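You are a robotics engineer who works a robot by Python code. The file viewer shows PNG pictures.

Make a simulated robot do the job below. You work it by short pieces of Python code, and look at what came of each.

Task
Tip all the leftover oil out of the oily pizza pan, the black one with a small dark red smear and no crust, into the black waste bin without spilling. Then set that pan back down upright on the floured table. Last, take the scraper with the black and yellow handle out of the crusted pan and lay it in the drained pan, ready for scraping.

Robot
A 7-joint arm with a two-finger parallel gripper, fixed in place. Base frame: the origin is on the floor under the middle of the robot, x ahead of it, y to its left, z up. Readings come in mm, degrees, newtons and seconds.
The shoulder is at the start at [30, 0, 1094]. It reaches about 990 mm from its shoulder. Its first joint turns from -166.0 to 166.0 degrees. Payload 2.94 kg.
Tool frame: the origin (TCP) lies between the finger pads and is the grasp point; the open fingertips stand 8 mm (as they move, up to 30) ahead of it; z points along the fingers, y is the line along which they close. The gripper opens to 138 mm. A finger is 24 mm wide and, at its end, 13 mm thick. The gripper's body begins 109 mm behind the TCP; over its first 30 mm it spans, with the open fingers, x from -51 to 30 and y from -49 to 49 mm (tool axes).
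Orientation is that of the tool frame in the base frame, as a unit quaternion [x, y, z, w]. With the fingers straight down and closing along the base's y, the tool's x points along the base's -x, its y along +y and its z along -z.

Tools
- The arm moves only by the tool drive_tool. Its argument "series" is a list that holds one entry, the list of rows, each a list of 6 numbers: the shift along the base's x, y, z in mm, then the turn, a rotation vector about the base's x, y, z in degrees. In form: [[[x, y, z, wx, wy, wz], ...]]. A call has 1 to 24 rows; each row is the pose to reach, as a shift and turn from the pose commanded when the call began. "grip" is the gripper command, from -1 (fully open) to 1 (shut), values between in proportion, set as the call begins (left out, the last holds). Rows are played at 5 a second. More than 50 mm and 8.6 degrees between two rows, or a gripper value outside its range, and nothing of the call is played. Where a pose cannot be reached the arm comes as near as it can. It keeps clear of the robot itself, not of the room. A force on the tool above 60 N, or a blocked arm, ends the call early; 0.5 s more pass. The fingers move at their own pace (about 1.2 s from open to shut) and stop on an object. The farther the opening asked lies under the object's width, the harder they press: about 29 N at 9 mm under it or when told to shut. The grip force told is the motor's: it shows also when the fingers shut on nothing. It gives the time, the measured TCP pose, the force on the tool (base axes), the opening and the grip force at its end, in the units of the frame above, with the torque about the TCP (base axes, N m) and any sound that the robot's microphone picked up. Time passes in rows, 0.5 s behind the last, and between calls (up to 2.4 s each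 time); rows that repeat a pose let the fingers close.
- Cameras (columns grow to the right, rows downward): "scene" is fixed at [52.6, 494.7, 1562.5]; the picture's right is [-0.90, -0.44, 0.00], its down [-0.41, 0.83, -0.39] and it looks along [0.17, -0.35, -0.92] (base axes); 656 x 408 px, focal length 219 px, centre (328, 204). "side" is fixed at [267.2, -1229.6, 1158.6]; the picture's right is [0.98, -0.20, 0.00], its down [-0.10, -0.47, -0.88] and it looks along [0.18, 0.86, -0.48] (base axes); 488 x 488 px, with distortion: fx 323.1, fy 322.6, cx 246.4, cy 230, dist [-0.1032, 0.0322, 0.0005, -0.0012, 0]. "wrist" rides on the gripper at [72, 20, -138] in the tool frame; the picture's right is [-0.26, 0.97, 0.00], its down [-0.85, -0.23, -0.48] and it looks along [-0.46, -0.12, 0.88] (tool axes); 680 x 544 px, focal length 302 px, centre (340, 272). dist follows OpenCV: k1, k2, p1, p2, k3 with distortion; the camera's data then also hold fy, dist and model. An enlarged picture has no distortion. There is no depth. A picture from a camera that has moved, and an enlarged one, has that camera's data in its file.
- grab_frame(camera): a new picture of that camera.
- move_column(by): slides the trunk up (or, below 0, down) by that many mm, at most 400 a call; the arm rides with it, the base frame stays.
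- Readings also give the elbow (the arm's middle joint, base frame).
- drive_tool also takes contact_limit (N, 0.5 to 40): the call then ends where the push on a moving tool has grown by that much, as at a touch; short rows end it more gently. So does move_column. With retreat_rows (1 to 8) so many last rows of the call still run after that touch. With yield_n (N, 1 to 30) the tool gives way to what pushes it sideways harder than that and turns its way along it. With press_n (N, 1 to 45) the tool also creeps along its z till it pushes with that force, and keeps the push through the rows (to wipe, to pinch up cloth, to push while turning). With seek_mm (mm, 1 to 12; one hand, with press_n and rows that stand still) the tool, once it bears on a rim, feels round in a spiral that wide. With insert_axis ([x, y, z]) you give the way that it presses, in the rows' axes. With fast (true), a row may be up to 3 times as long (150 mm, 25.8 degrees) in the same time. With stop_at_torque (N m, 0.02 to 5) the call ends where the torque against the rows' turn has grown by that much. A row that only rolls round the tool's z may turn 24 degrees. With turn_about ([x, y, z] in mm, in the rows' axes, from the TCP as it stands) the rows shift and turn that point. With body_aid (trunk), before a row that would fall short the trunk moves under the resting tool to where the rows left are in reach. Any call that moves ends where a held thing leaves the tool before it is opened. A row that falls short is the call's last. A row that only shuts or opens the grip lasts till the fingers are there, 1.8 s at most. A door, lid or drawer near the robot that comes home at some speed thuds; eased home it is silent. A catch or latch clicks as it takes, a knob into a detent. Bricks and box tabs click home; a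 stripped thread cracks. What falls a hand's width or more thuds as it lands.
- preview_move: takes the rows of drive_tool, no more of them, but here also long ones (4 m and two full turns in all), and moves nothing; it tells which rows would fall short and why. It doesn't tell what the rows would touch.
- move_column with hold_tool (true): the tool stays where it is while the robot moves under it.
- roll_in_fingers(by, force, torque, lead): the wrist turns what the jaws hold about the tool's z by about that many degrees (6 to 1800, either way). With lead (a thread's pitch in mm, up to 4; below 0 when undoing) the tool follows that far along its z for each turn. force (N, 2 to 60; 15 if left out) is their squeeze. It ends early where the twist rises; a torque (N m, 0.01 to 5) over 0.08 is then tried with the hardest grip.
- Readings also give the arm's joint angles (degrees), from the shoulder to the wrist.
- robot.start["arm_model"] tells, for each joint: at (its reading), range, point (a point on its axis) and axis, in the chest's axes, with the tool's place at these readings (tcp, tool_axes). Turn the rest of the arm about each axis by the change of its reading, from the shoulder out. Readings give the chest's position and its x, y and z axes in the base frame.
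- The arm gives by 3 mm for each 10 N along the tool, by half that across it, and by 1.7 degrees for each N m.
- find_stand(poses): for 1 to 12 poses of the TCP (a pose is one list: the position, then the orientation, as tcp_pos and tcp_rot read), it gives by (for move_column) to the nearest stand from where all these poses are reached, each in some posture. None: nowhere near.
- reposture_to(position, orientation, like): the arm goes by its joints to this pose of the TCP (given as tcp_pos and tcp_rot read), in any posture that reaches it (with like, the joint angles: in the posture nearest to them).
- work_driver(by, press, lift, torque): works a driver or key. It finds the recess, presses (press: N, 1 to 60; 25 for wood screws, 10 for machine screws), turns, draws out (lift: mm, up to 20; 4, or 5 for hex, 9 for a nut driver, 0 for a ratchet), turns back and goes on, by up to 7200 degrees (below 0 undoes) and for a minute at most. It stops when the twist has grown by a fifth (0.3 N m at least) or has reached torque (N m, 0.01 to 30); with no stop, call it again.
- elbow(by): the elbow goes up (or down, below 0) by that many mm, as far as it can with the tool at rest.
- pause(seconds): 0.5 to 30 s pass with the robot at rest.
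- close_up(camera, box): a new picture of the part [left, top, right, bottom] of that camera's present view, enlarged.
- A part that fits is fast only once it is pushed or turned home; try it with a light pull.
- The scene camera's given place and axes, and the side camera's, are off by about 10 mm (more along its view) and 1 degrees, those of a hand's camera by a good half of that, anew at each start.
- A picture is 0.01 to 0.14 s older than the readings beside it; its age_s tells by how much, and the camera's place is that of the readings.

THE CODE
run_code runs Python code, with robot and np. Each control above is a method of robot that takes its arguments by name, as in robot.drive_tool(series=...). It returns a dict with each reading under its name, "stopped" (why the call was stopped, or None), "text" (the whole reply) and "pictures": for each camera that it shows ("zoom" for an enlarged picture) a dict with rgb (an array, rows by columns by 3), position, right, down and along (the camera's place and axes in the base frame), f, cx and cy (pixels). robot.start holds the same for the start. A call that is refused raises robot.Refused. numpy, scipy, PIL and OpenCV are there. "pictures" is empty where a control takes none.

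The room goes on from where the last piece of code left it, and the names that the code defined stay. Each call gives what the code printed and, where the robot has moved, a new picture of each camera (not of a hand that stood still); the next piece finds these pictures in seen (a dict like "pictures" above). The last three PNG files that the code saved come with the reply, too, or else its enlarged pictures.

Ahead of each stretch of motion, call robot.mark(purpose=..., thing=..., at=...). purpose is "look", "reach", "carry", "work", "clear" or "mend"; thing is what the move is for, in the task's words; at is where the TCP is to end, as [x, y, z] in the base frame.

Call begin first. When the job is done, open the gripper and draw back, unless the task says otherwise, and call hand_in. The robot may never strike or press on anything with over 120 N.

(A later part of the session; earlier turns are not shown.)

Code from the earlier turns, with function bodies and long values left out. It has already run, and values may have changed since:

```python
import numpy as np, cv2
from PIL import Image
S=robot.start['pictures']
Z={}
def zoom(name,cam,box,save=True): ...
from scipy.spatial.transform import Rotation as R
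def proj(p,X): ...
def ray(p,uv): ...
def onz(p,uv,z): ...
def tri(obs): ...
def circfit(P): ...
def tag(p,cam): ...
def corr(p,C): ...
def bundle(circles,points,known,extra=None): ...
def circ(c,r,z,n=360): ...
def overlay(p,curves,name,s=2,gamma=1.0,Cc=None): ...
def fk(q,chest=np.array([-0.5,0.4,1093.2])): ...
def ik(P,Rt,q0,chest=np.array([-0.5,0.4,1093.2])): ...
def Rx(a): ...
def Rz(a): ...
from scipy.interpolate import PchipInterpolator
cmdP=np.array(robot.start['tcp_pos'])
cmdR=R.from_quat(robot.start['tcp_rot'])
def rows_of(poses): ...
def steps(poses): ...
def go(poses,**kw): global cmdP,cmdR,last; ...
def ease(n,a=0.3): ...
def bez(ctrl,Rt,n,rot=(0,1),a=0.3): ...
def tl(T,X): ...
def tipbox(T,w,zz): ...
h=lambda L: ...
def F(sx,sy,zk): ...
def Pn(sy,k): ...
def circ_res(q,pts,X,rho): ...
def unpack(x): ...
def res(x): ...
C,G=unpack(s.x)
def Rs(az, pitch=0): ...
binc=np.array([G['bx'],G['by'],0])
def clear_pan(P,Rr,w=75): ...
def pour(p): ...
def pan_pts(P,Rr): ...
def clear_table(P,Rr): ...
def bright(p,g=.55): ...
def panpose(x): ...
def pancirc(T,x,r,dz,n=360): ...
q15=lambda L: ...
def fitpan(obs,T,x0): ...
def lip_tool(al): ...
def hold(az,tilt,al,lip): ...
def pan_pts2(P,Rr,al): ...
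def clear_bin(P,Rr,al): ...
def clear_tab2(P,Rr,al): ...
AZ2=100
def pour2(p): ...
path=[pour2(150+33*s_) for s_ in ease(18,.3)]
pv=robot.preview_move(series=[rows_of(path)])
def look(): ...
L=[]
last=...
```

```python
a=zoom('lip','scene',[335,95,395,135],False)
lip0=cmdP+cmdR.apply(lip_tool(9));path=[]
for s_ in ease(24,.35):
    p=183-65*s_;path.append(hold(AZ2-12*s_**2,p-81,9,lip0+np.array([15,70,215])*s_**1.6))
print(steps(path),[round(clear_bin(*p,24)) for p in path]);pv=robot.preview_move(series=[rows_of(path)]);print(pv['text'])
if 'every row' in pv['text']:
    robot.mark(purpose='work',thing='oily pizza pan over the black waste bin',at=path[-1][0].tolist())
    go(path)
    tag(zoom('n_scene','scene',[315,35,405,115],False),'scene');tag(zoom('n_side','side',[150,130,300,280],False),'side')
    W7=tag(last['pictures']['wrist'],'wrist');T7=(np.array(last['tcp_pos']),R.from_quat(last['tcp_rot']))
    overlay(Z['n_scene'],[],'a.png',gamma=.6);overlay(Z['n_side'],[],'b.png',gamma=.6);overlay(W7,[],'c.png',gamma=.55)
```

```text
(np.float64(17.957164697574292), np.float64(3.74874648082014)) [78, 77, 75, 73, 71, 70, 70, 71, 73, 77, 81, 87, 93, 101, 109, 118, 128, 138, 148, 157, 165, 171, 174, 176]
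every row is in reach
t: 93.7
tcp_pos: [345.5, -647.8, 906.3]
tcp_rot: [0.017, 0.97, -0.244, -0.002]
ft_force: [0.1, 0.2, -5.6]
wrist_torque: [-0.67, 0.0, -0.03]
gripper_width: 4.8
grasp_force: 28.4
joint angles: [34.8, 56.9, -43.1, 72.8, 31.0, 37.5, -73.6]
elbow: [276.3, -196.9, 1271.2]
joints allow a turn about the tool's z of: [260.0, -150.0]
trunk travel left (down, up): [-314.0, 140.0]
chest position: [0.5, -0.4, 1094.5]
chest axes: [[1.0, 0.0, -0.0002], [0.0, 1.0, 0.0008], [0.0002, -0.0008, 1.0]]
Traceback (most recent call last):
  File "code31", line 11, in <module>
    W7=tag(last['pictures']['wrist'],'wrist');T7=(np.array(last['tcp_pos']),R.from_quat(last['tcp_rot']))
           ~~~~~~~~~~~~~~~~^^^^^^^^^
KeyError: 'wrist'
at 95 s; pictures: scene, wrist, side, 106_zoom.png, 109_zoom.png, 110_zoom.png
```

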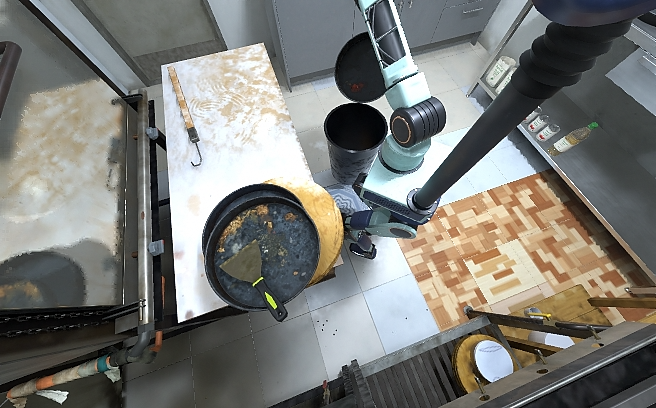

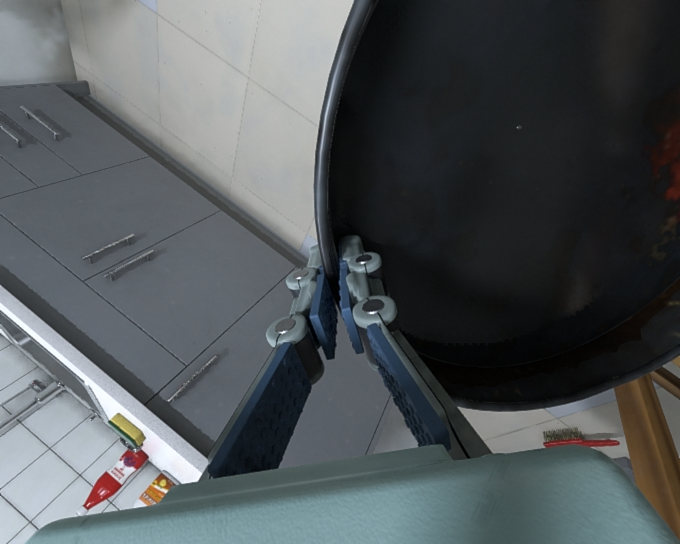

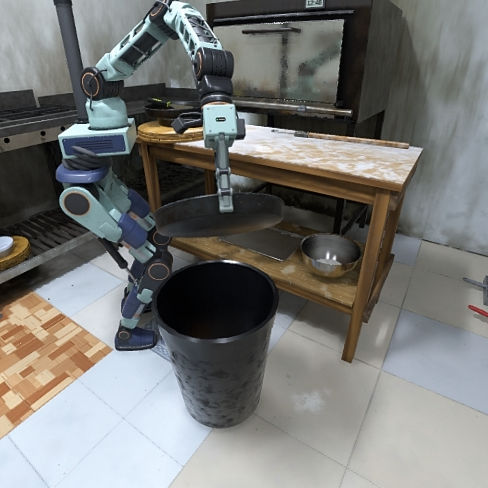

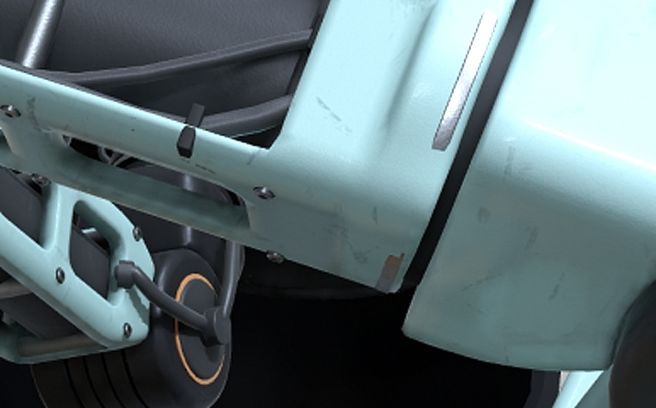

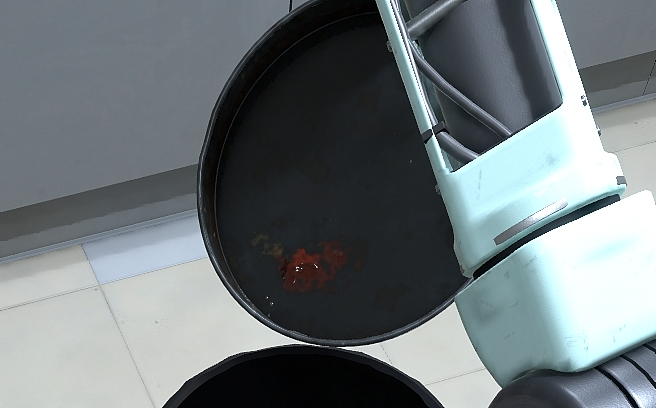

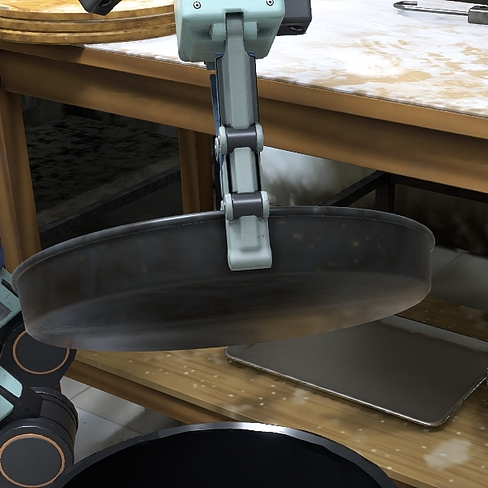

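```python
W7=tag(seen['wrist'],'wrist');T7=(np.array(last['tcp_pos']),R.from_quat(last['tcp_rot']))
a=tag(zoom('lip','scene',[335,72,391,107],False),'scene')
overlay(a,[],'a.png',gamma=.45)
x0=[3.6,154,22,10,0]
overlay(W7,[pancirc(T7,x0,156.4,0,120)],'c.png',gamma=.5)
```

```text
at 95 s; pictures: a.png, c.png
```

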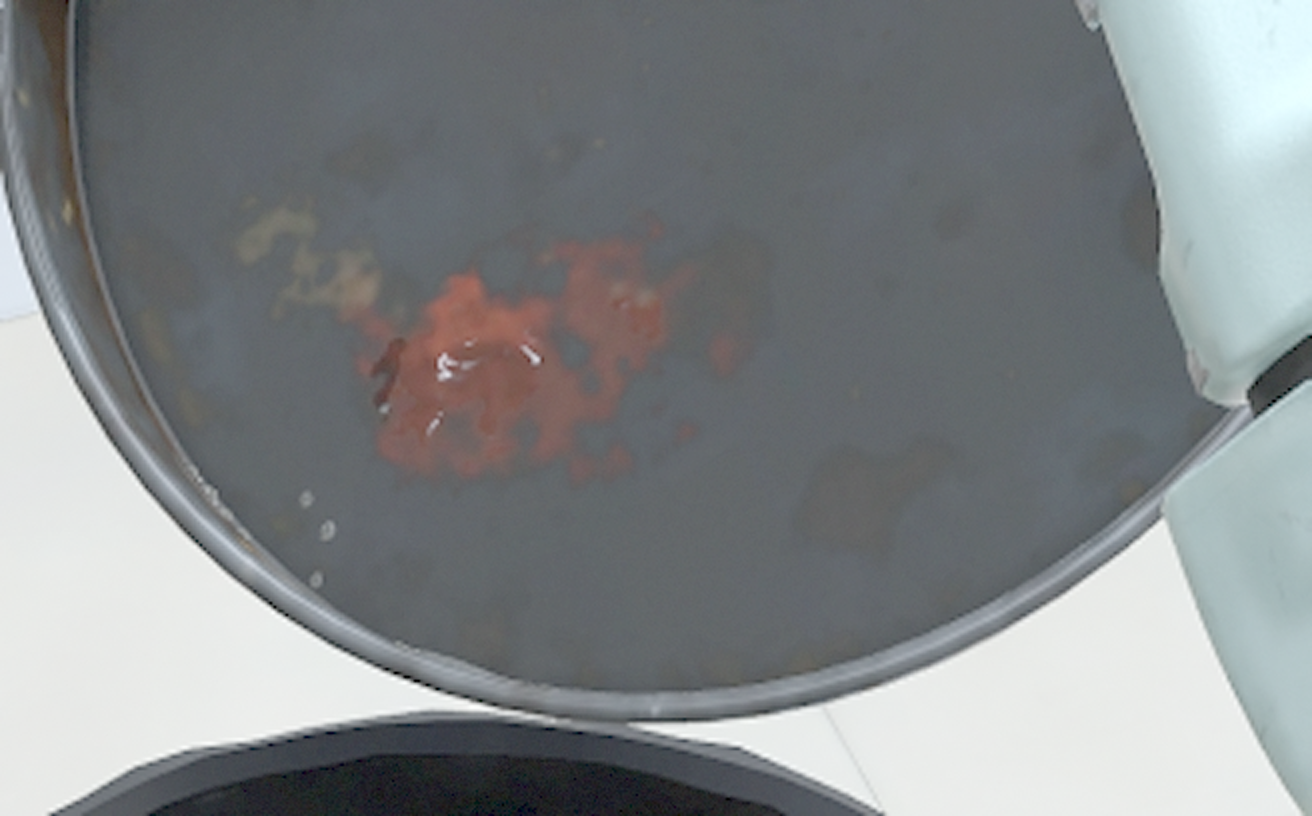

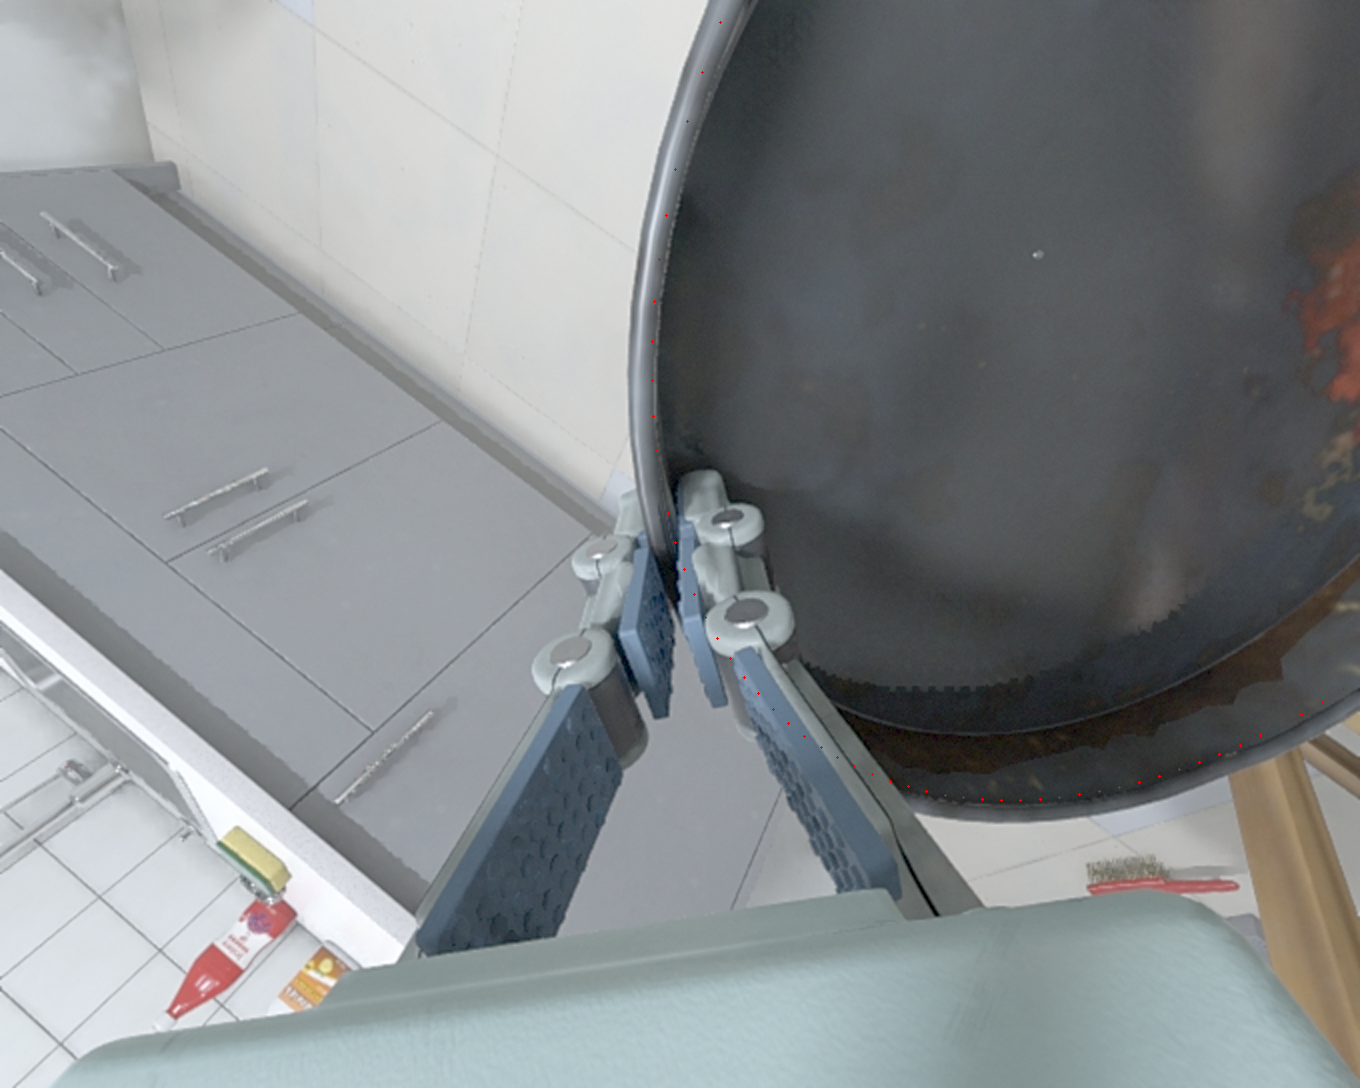

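```python
obs=[(W7,h([(730,0),(692,100),(660,220),(644,350),(647,460),(663,550),(950,808),(1030,814),(1120,801),(1220,769),(1340,708)]),156.4,0,0),
     (W7,h([(900,726),(990,734),(1100,715),(1200,675),(1300,611),(1355,563)]),149.5,-34,0),
     (Z['n_scene'],[(197,190),(210,125),(245,58),(207,252),(240,306),(290,338),(340,346),(400,337)],156.4,0,2.5)]
xp=fitpan(obs,T7,x0)
c,Rp=panpose(xp);near=c+Rp.apply([0,-156.4,0]);nw=(T7[1]*Rp).apply([0,0,1]);print('tilt',np.degrees(np.arccos(nw[2])),'near',near)
AL=xp[3];foot_t=c+Rp.apply([0,151,-38]);heel_t=c+Rp.apply([0,-151,-38]);print(foot_t,heel_t)
def byfoot(az,tilt,foot):
    Rr=Rs(az,90+tilt-AL);return np.array(foot)-Rr.apply(foot_t),Rr
AZ3=52;pc3=np.array([630,38.]);foot3=np.r_[pc3,832]+Rs(AZ3).apply([0,0,151])
f0=cmdP+cmdR.apply(foot_t);t0=118-90+AL
Pend,Rend=byfoot(AZ3,33,foot3+[0,0,28]);print(Pend,f0)
mid=[cmdP+[0,20,170],np.array([400,-380,1150.]),Pend+[-40,-90,50]]
path=bez(mid+[Pend],Rend,24,a=.35)
print(steps(path),[round(clear_tab2(*p,AL+2)) for p in path]);print(robot.preview_move(series=[rows_of(path)])['text'])
Pp=np.array([cmdP,cmdP]+[p[0] for p in path]+[Pend]);print((np.diff(Pp,2,axis=0)*25).round())
```

```text
[ -0.7 150.7  21.5   8.7  -1. ] 0.4999179946024794
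tilt 36.93283825428593 near [-0.3 -3.9 -2.1]
[ -1.7 294.2  81.8] [-0.9 -4.3 36.3]
[ 577.3  -26.7 1055.7] [ 357.1 -427.5  695.9]
(np.float64(42.26862999311094), np.float64(2.021840657444389)) [296, 294, 288, 279, 262, 240, 213, 184, 155, 128, 105, 80, 64, 63, 63, 61, 58, 53, 46, 39, 32, 25, 21, 19]
every row is in reach
[[   0.   13.   99.]
 [   4.   39.  190.]
 [  13.   77.  170.]
 [  29.  130.  128.]
 [  45.  174.   64.]
 [  56.  184.   -7.]
 [  57.  158.  -63.]
 [  49.  109.  -93.]
 [  36.   56. -101.]
 [  26.   25.  -91.]
 [  22.   13.  -77.]
 [  19.    6.  -67.]
 [  16.    1.  -59.]
 [  15.   -2.  -54.]
 [  13.   -5.  -50.]
 [  11.   -7.  -49.]
 [   3.  -23.  -46.]
 [ -14.  -56.  -40.]
 [ -31.  -87.  -30.]
 [ -48. -114.  -16.]
 [ -63. -136.    2.]
 [ -73. -152.   24.]
 [ -77. -160.   50.]
 [ -74. -162.   76.]
 [ -36.  -80.   43.]]
at 95 s; pictures: scene, wrist, side
```

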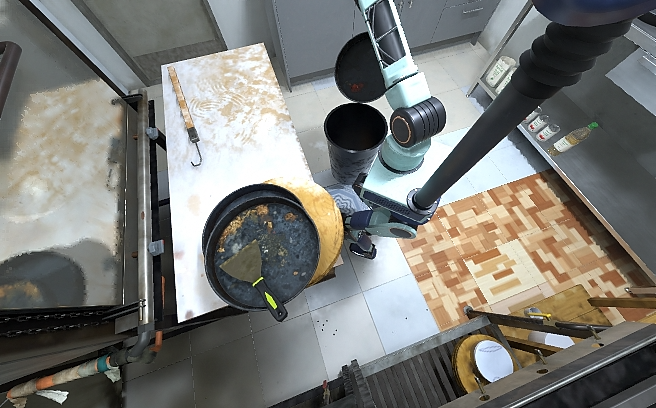

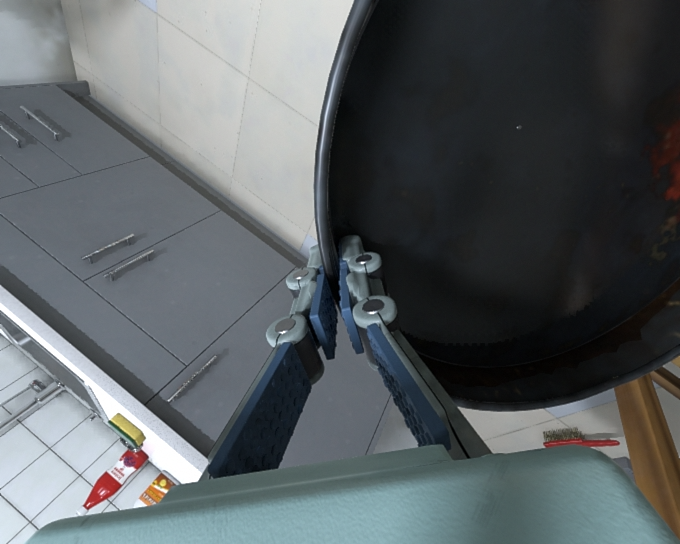

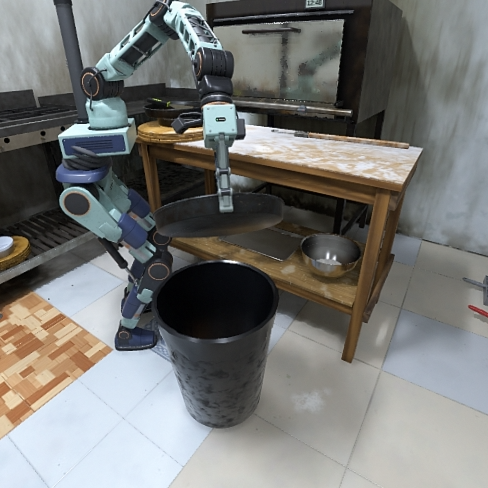

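```python
Pend,Rend=byfoot(AZ3,38,foot3+[0,0,26])
path=bez([cmdP+[0,20,170],np.array([410,-380,1175.]),Pend+[-40,-90,50],Pend],Rend,24,a=.35)
print(steps(path),[round(clear_tab2(*p,AL+2)) for p in path]);pv=robot.preview_move(series=[rows_of(path)]);print(pv['text'])
if 'every row' in pv['text']:
    robot.mark(purpose='carry',thing='drained pizza pan',at=Pend.tolist())
    go(path)
    tag(zoom('p_scene','scene',[180,50,320,170]),'scene');tag(zoom('p_side','side',[205,55,335,185]),'side');
```

```text
(np.float64(43.58606320701303), np.float64(2.013021781929152)) [296, 294, 289, 279, 263, 240, 214, 186, 157, 131, 108, 86, 70, 68, 68, 66, 62, 55, 48, 40, 32, 25, 20, 18]
every row is in reach
t: 99.9
tcp_pos: [586.1, -12.5, 1072.1]
tcp_rot: [0.315, 0.915, -0.239, -0.083]
ft_force: [0.0, -0.3, -6.3]
wrist_torque: [-0.51, 0.29, -0.03]
gripper_width: 4.8
grasp_force: 27.5
joint angles: [-30.6, 61.9, -69.6, 45.9, 28.7, 107.8, 20.0]
elbow: [324.6, 137.2, 1252.7]
joints allow a turn about the tool's z of: [160.0, -210.0]
trunk travel left (down, up): [-314.0, 140.0]
chest position: [0.4, -0.2, 1094.5]
chest axes: [[1.0, 0.0, -0.0005], [0.0, 1.0, 0.0], [0.0005, 0.0, 1.0]]
at 101 s; pictures: scene, wrist, side, p_scene.png, p_side.png
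```

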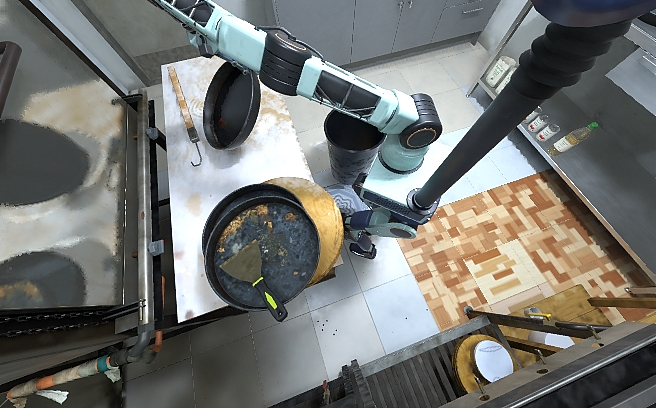

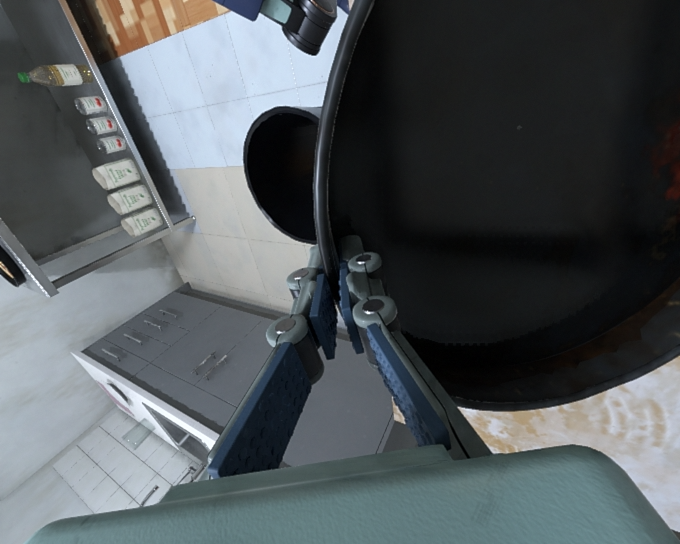

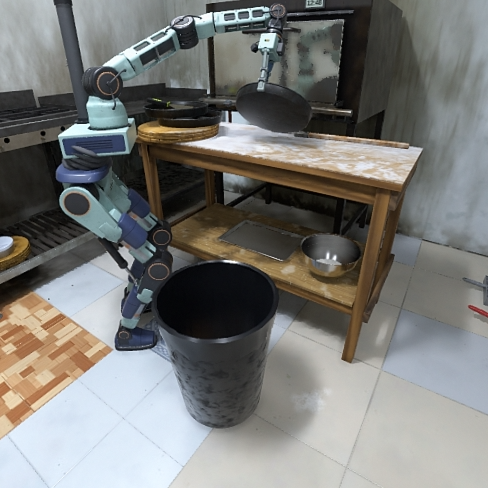

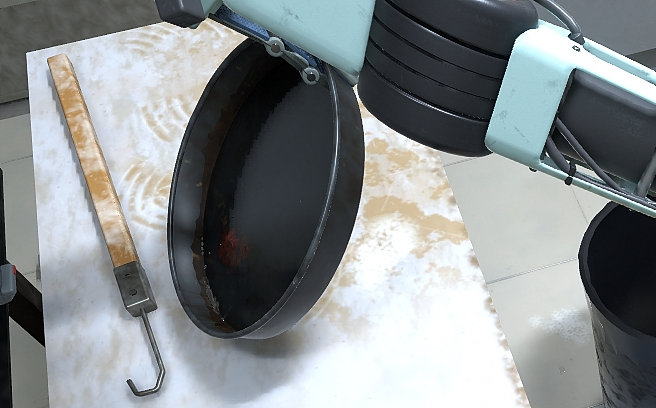

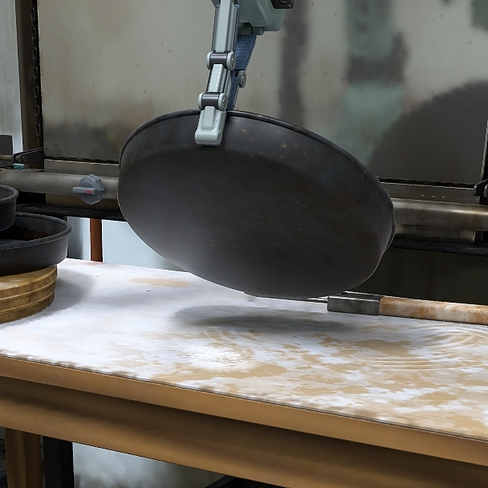

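```python
a=tag(zoom('lip','scene',[192,112,248,152],False),'scene')
overlay(a,[],'a.png',gamma=.45);print(a['f'])
T8=(np.array(last['tcp_pos']),R.from_quat(last['tcp_rot']))
overlay(Z['p_side'],[pancirc(T8,xp,156.4,0,90),pancirc(T8,xp,151,-38,90)],'b.png',gamma=.7);print(tl(T8,foot_t))
```

```text
2231.4
[720.6 157.2 856.7]
at 101 s; pictures: a.png, b.png
```

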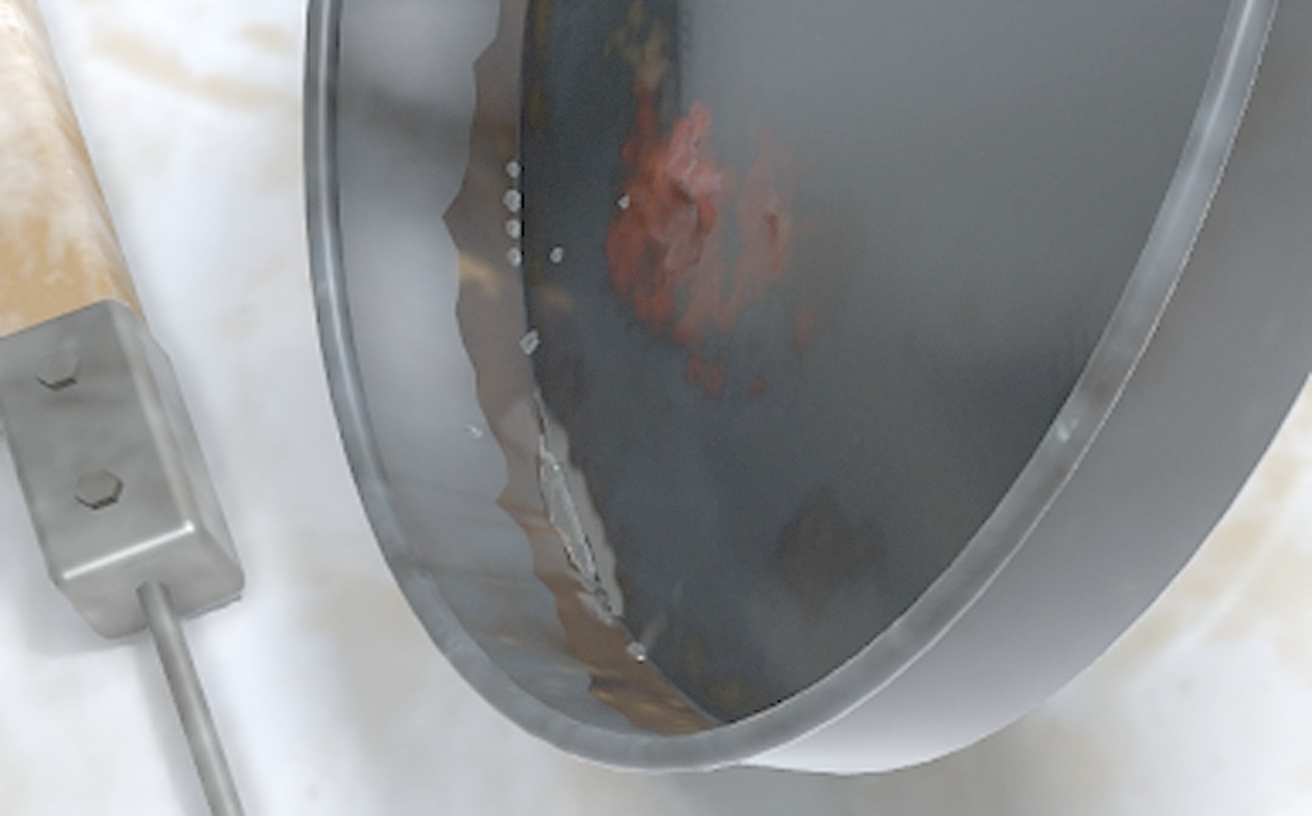

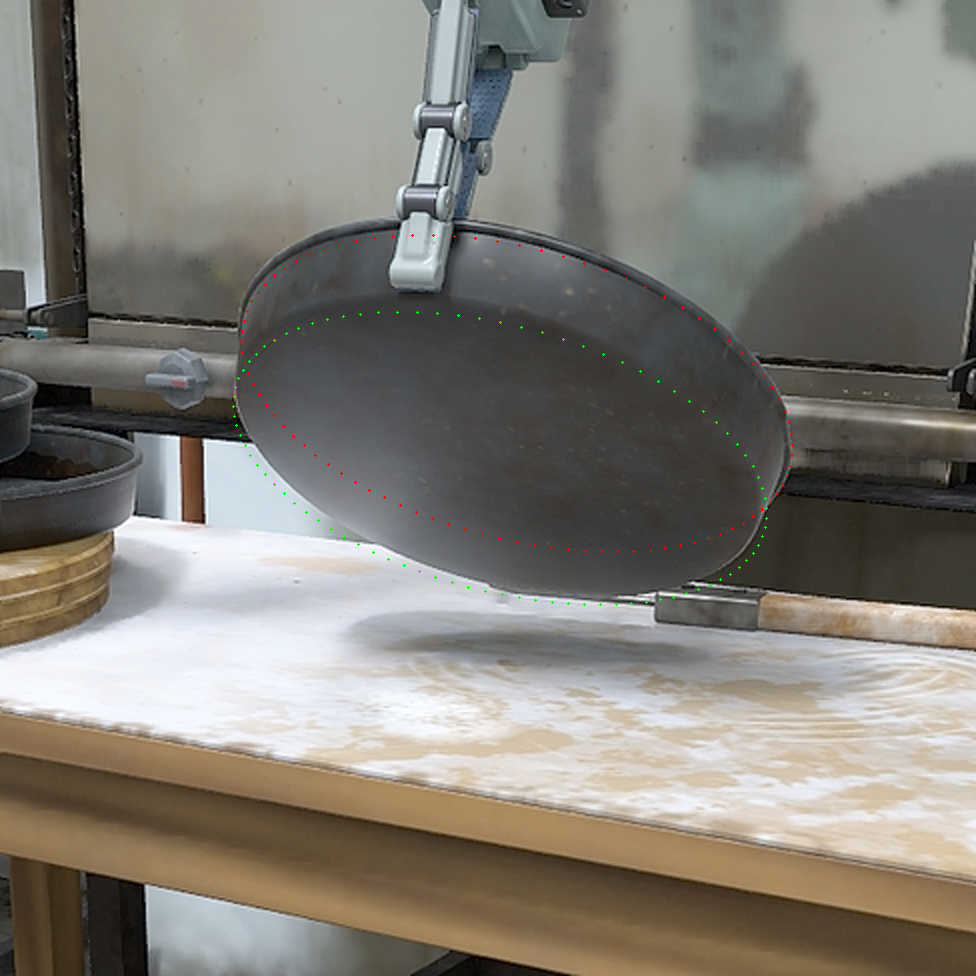

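```python
def arm_clear(q):
    pts=fk(q)[2];A=np.linspace(pts[4],pts[5],30);A=np.r_[A,np.linspace(pts[3],pts[4],5)]
    return np.hypot(np.maximum((442-A[:,0]-A[:,1])/2**.5,0),np.maximum(A[:,2]-832,0)).min()
print('chest corner',tri([(corr(S['scene'],C),(361,189)),(corr(S['side'],C),(125,131))]))
for az,off,lz in [(100,-60,590),(108,-60,590),(115,-60,590)]:
    q=np.array([-5.4,83.2,-27.9,121.9,71.7,-71.6,-60.8]);print(az)
    for tilt in (102,110,118,126,132):
        P,Rr=hold(az,tilt,AL,binc+[0,0,lz]+Rs(az).apply([0,0,off]));q,e=ik(P,Rr,q);w=fk(q)[2][5]
        print('  ',tilt,P,q,round(e,1),fk(q)[2][3],w,round(arm_clear(q)))
def pour3(t,az=104):
    lz=float(PchipInterpolator([38,60,90,135],[720,610,565,580])(t));off=float(PchipInterpolator([38,70,100,135],[55,5,-35,-60])(t))
    return hold(az,t,AL,binc+[0,0,lz]+Rs(az).apply([0,0,off]))
Pb,Rb=pour3(42)
back=bez([cmdP+[-40,-90,50],np.array([420,-380,1175.]),Pb+[0,20,170],Pb],Rb,24,a=.35)
print(steps(back),[round(clear_tab2(*p,AL+2)) for p in back])
print(robot.preview_move(series=[rows_of(back[2::3]+[pour3(t) for t in np.linspace(47,130,16)])])['text'])
```

```text
chest corner (array([ 85.3, 147.1, 906.8]), [np.float64(22.924829089355427), np.float64(22.924829089355434)])
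100
   102 [ 334.2 -440.4  892.4] [ -4.4  74.5 -35.1 126.9  63.3 -68.2 -61.2] 0.0 [ 384.4    7.7 1162.2] [ 287.  -173.   876.6] 211
   110 [ 327.  -399.5  880.7] [ -7.7  81.6 -29.8 124.6  75.8 -76.8 -60.9] 0.0 [ 389.    32.1 1116.2] [ 280.7 -136.9  827.3] 164
   118 [ 320.1 -360.7  863.4] [-10.1  89.1 -24.9 119.3  87.1 -85.3 -61.4] 0.0 [ 386.8   49.5 1067.6] [ 275.6 -107.9  773.4] 120
   126 [ 313.8 -324.6  840.7] [-11.7  97.  -21.1 111.4  96.6 -93.7 -62.7] 0.0 [ 378.    60.1 1017.4] [271.8 -86.6 715.9] 82
   132 [ 309.4 -299.8  820.5] [ -12.5  103.3  -19.4  103.9  102.3 -100.1  -64.2] 0.0 [366.7  63.8 979. ] [269.9 -75.9 671.1] 59
108
   102 [ 333.8 -440.5  892.4] [ -3.2  77.5 -37.1 130.6  53.1 -74.3 -51.1] 0.0 [ 387.4   -0.4 1144.4] [ 249.9 -182.2  876.6] 224
   110 [ 321.  -401.1  880.7] [ -5.8  84.7 -30.8 128.7  67.  -82.9 -50.4] 0.0 [ 390.6   19.4 1097.1] [ 238.6 -147.4  827.3] 177
   118 [ 308.8 -363.6  863.4] [ -7.5  92.2 -24.9 123.6  79.7 -91.  -50.5] 0.0 [ 386.8   33.  1048.5] [ 229.5 -119.4  773.4] 133
   126 [ 297.5 -328.7  840.7] [ -8.6  99.9 -20.4 115.8  90.2 -98.9 -51.3] 0.0 [376.4  41.  999.7] [222.8 -98.9 715.9] 95
   132 [ 289.7 -304.7  820.5] [  -9.2  105.9  -18.2  108.3   96.7 -104.7  -52.5] 0.0 [364.1  43.6 963.2] [219.5 -88.5 671.1] 77
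115
   102 [ 333.5 -440.7  892.4] [ -1.4  80.8 -39.4 132.7  45.4 -81.  -43.4] 0.0 [ 389.5  -12.4 1124.4] [ 218.8 -194.5  876.6] 231
   110 [ 316.  -403.1  880.7] [ -2.8  87.9 -32.1 131.1  60.1 -90.1 -42.5] 0.0 [ 390.7    0.1 1077.4] [ 203.3 -161.4  827.3] 186
   118 [ 299.3 -367.3  863.4] [ -3.5  95.2 -25.4 126.1  73.4 -98.3 -42. ] 0.0 [ 385.4    7.7 1029.5] [ 190.9 -134.7  773.4] 144
   126 [ 283.8 -334.1  840.7] [  -3.9  102.8  -20.5  118.3   84.5 -105.8  -42.2] 0.0 [373.4  11.6 982.2] [ 181.7 -115.1  715.9] 113
   132 [ 273.2 -311.3  820.5] [  -3.9  108.6  -18.   110.8   91.3 -111.2  -42.9] 0.0 [360.1  12.6 947.4] [ 177.1 -105.3  671.1] 99
(np.float64(41.86433504498923), np.float64(2.9137935605791547)) [20, 24, 31, 38, 45, 52, 57, 60, 61, 60, 61, 76, 97, 119, 145, 173, 200, 224, 245, 260, 269, 274, 277, 278]
every row is in reach
at 101 s; pictures: scene, wrist, side
```

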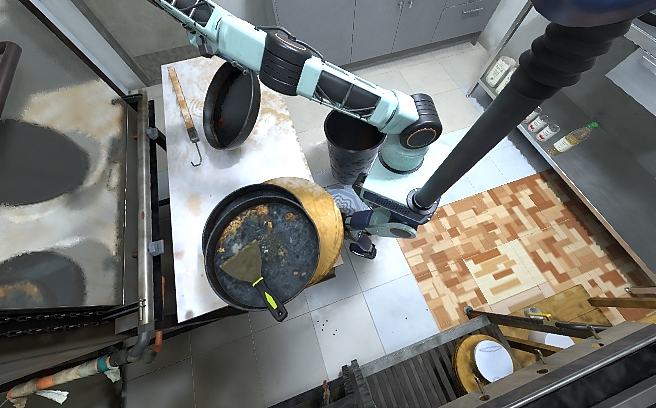

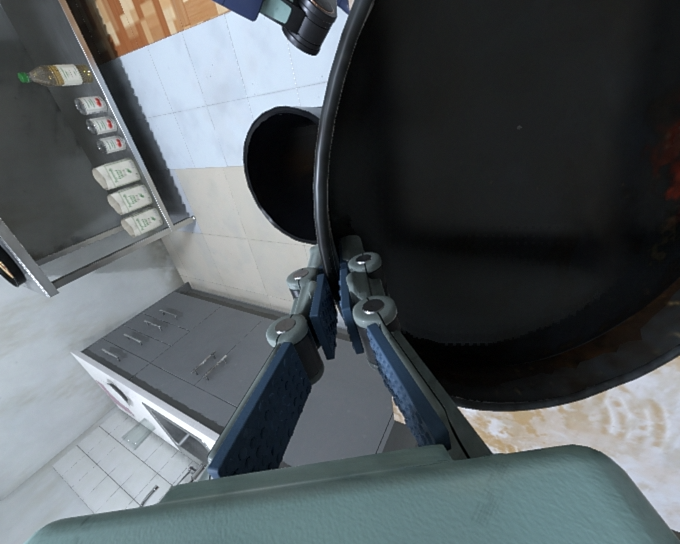

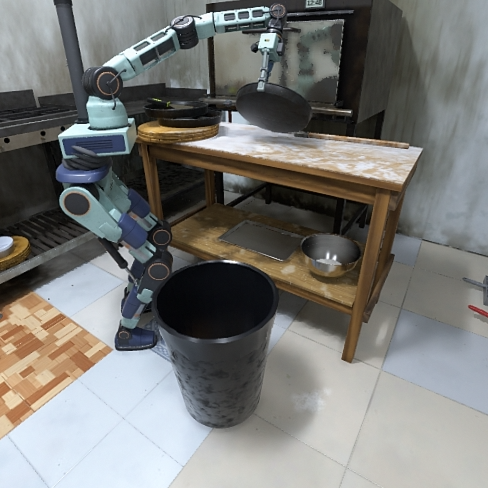

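```python
def pour3(t,az=106):
    lz=float(PchipInterpolator([38,60,90,130],[720,615,570,600])(t));off=float(PchipInterpolator([38,70,100,130],[55,5,-35,-60])(t))
    return hold(az,t,AL,binc+[0,0,lz]+Rs(az).apply([0,0,off]))
Pb,Rb=pour3(42)
back=bez([cmdP+[-40,-90,50],np.array([420,-380,1175.]),Pb+[0,20,170],Pb],Rb,24,a=.35)
pv=robot.preview_move(series=[rows_of(back[2::3]+[pour3(t) for t in np.linspace(47,127,16)])]);print(pv['text'])
if 'every row' in pv['text']:
    robot.mark(purpose='mend',thing='oily pizza pan',at=Pb.tolist())
    r=go(back)
    if not r['stopped'] and 3.5<r['gripper_width']<6.5:
        path=[pour3(42+66*s_) for s_ in ease(24,.25)]
        robot.mark(purpose='work',thing='oily pizza pan over the black waste bin',at=path[-1][0].tolist())
        go(path);Image.fromarray(bright(zoom('t1','side',[165,255,260,350],False))).save('a.png');print(arm_clear(last['joint angles']))
```

```text
every row is in reach
t: 106.2
tcp_pos: [384.2, -617.4, 899.9]
tcp_rot: [-0.132, 0.949, -0.282, 0.042]
ft_force: [1.1, 0.3, -5.5]
wrist_torque: [-0.45, -0.12, 0.0]
gripper_width: 4.8
grasp_force: 27.9
joint angles: [37.0, 48.6, -30.5, 85.1, 31.4, 21.0, -94.3]
elbow: [251.6, -184.8, 1310.9]
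joints allow a turn about the tool's z of: [290.0, -150.0]
trunk travel left (down, up): [-314.0, 140.0]
chest position: [0.3, -0.6, 1094.6]
chest axes: [[1.0, 0.0, -0.0003], [0.0, 1.0, 0.0005], [0.0003, -0.0005, 1.0]]
t: 111.7
tcp_pos: [318.1, -393.2, 866.2]
tcp_rot: [0.09, -0.644, 0.752, -0.106]
ft_force: [0.3, 0.4, -6.1]
wrist_torque: [0.39, 0.07, 0.05]
gripper_width: 4.6
grasp_force: 27.8
joint angles: [18.1, 75.1, -10.8, 128.5, 56.2, -104.1, -64.5]
elbow: [366.7, -115.5, 1153.6]
joints allow a turn about the tool's z of: [240.0, -120.0]
trunk travel left (down, up): [-314.0, 140.0]
chest position: [0.1, -0.6, 1094.2]
chest axes: [[1.0, 0.0, -0.0002], [0.0, 1.0, 0.0005], [0.0002, -0.0005, 1.0]]
219.33162247536322
at 112 s; pictures: scene, wrist, side, a.png
```

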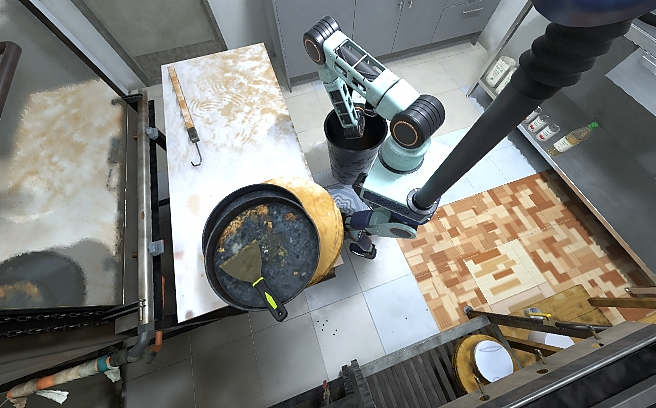

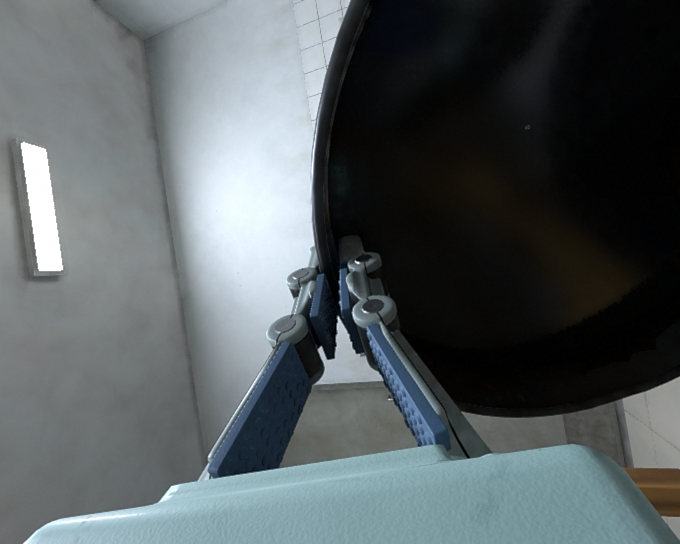

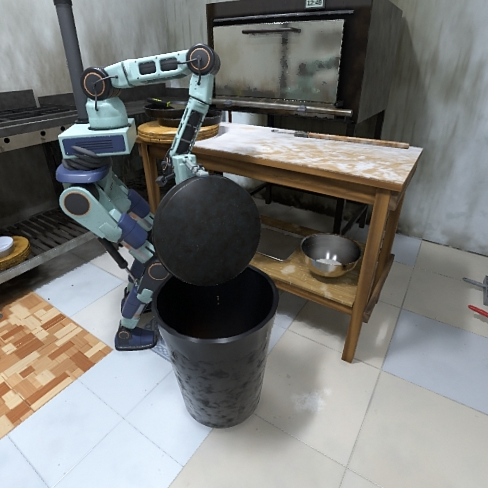

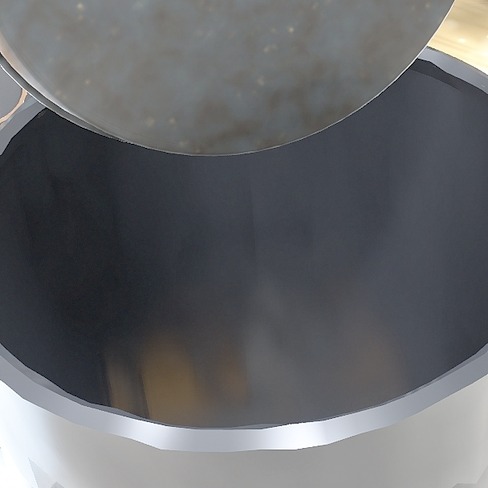

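```python
path=[pour3(108+18*s_) for s_ in ease(13,.4)]
pv=robot.preview_move(series=[rows_of(path)]);print(pv['text'])
if 'every row' in pv['text']:
    robot.mark(purpose='work',thing='oily pizza pan over the black waste bin',at=path[-1][0].tolist())
    go(path);print(arm_clear(last['joint angles']))
    L=[bright(zoom('t1','side',[165,255,260,350],False))]
    if 3.5<last['gripper_width']<7:
        for i in range(5):
            last=robot.pause(seconds=1.5);print(last['t'],last['gripper_width'],last.get('mean force'),last['wrist_torque'])
            L.append(bright(zoom('t1','side',[165,255,260,350],False)))
        Image.fromarray(np.vstack([np.hstack(L[:3]),np.hstack(L[3:])])).save('a.png')
```

```text
every row is in reach
t: 116.9
tcp_pos: [300.3, -324.5, 841.4]
tcp_rot: [0.073, -0.516, 0.845, -0.119]
ft_force: [0.6, 0.3, -7.0]
wrist_torque: [0.64, 0.16, 0.01]
gripper_width: 4.6
grasp_force: 27.4
joint angles: [-6.9, 97.9, -18.3, 115.4, 90.2, -100.8, -53.8]
elbow: [380.1, 28.7, 1012.6]
joints allow a turn about the tool's z of: [220.0, -110.0]
trunk travel left (down, up): [-314.0, 140.0]
chest position: [0.3, -0.6, 1094.8]
chest axes: [[1.0, 0.0, -0.0003], [0.0, 1.0, 0.0005], [0.0003, -0.0005, 1.0]]
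98.82782511668522
118.6 4.6 [0.11, -0.07, -5.96] [0.61, 0.18, 0.01]
120.1 4.6 [-0.19, 0.19, -5.94] [0.61, 0.17, 0.03]
121.8 4.6 [-0.05, -0.19, -6.28] [0.64, 0.15, -0.01]
123.3 4.6 [-0.03, -0.2, -6.04] [0.63, 0.17, -0.03]
124.8 4.6 [0.08, 0.14, -5.96] [0.6, 0.18, -0.03]
at 125 s; pictures: scene, wrist, side, a.png
```

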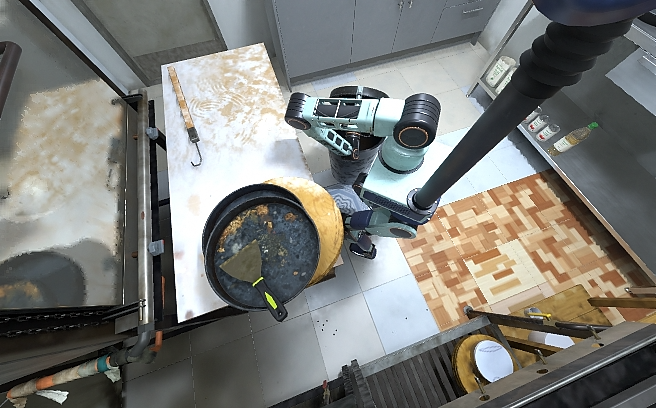

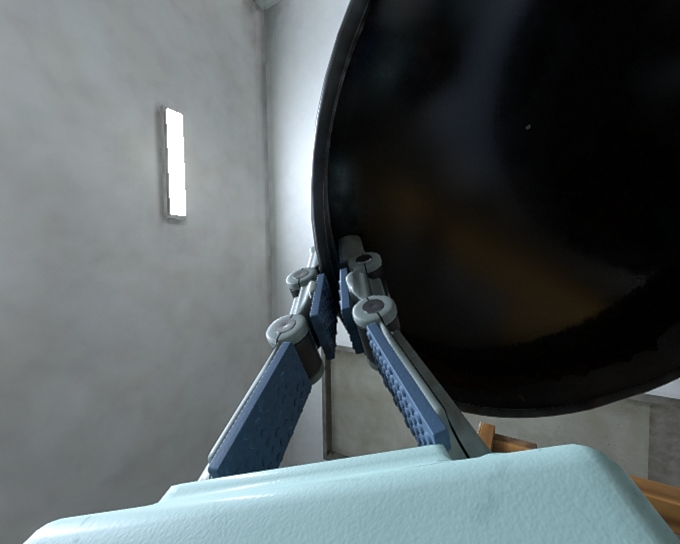

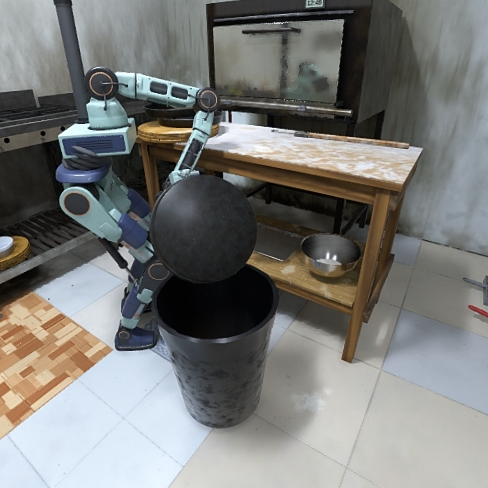

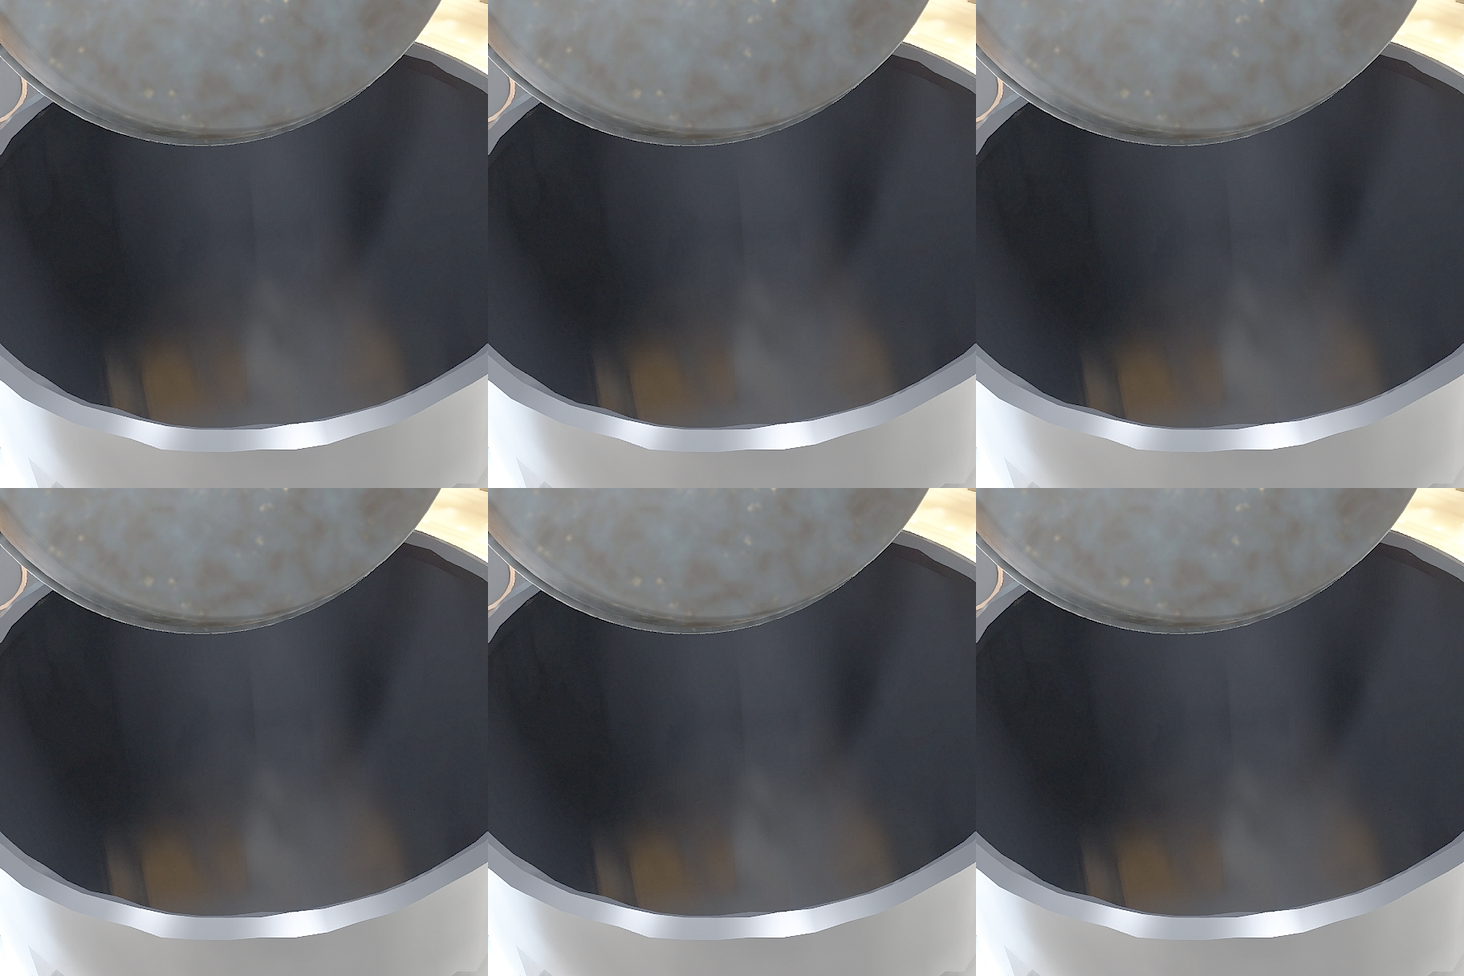

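```python
path=[pour3(126-87*s_,106-10*s_**3) for s_ in ease(24,.3)]
pv=robot.preview_move(series=[rows_of(path)]);print(steps(path),pv['text'])
if 'every row' in pv['text']:
    robot.mark(purpose='work',thing='oily pizza pan over the black waste bin',at=path[-1][0].tolist())
    r=go(path)
    if not r['stopped'] and 3.5<r['gripper_width']<6:
        Pend,Rend=byfoot(AZ3,38,foot3+[0,0,18])
        path=bez([cmdP+[0,20,170],np.array([420,-380,1185.]),Pend+[-40,-90,55],Pend],Rend,24,a=.35)
        print(steps(path),[round(clear_tab2(*p,AL+2)) for p in path]);pv=robot.preview_move(series=[rows_of(path)]);print(pv['text'])
        if 'every row' in pv['text']:
            robot.mark(purpose='carry',thing='drained pizza pan',at=Pend.tolist())
            go(path)
            a=tag(zoom('lip','scene',[192,112,248,152],False),'scene');overlay(a,[],'a.png',gamma=.45)
            tag(zoom('p_side','side',[205,55,335,185]),'side');
```

```text
(np.float64(20.158777719187142), np.float64(4.71737992880011)) every row is in reach
t: 130.3
tcp_pos: [353.9, -629.7, 906.9]
tcp_rot: [-0.051, 0.964, -0.262, 0.015]
ft_force: [0.1, -0.7, -5.4]
wrist_torque: [-0.54, -0.04, -0.03]
gripper_width: 4.8
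grasp_force: 27.6
joint angles: [44.1, 47.1, -21.9, 81.3, 4.5, 26.2, -65.1]
elbow: [224.5, -207.8, 1314.0]
joints allow a turn about the tool's z of: [280.0, -150.0]
trunk travel left (down, up): [-314.0, 140.0]
chest position: [0.2, -0.6, 1094.2]
chest axes: [[1.0, 0.0, -0.0003], [0.0, 1.0, 0.0005], [0.0003, -0.0005, 1.0]]
(np.float64(42.76135784616403), np.float64(2.4593622518263585)) [289, 287, 281, 272, 256, 234, 209, 181, 154, 128, 106, 83, 68, 67, 66, 63, 58, 51, 42, 33, 24, 17, 12, 10]
every row is in reach
t: 135.6
tcp_pos: [587.3, -14.2, 1064.9]
tcp_rot: [0.313, 0.915, -0.239, -0.086]
ft_force: [0.1, 0.2, -6.1]
wrist_torque: [-0.47, 0.36, -0.03]
gripper_width: 4.8
grasp_force: 27.6
joint angles: [-22.8, 53.3, -38.6, 46.5, 5.4, 104.0, 31.1]
elbow: [318.1, 98.3, 1288.4]
joints allow a turn about the tool's z of: [150.0, -220.0]
trunk travel left (down, up): [-314.0, 140.0]
chest position: [0.6, -0.2, 1094.0]
chest axes: [[1.0, 0.0, -0.0007], [0.0, 1.0, 0.0], [0.0007, 0.0, 1.0]]
at 136 s; pictures: scene, wrist, side, a.png, p_side.png
```

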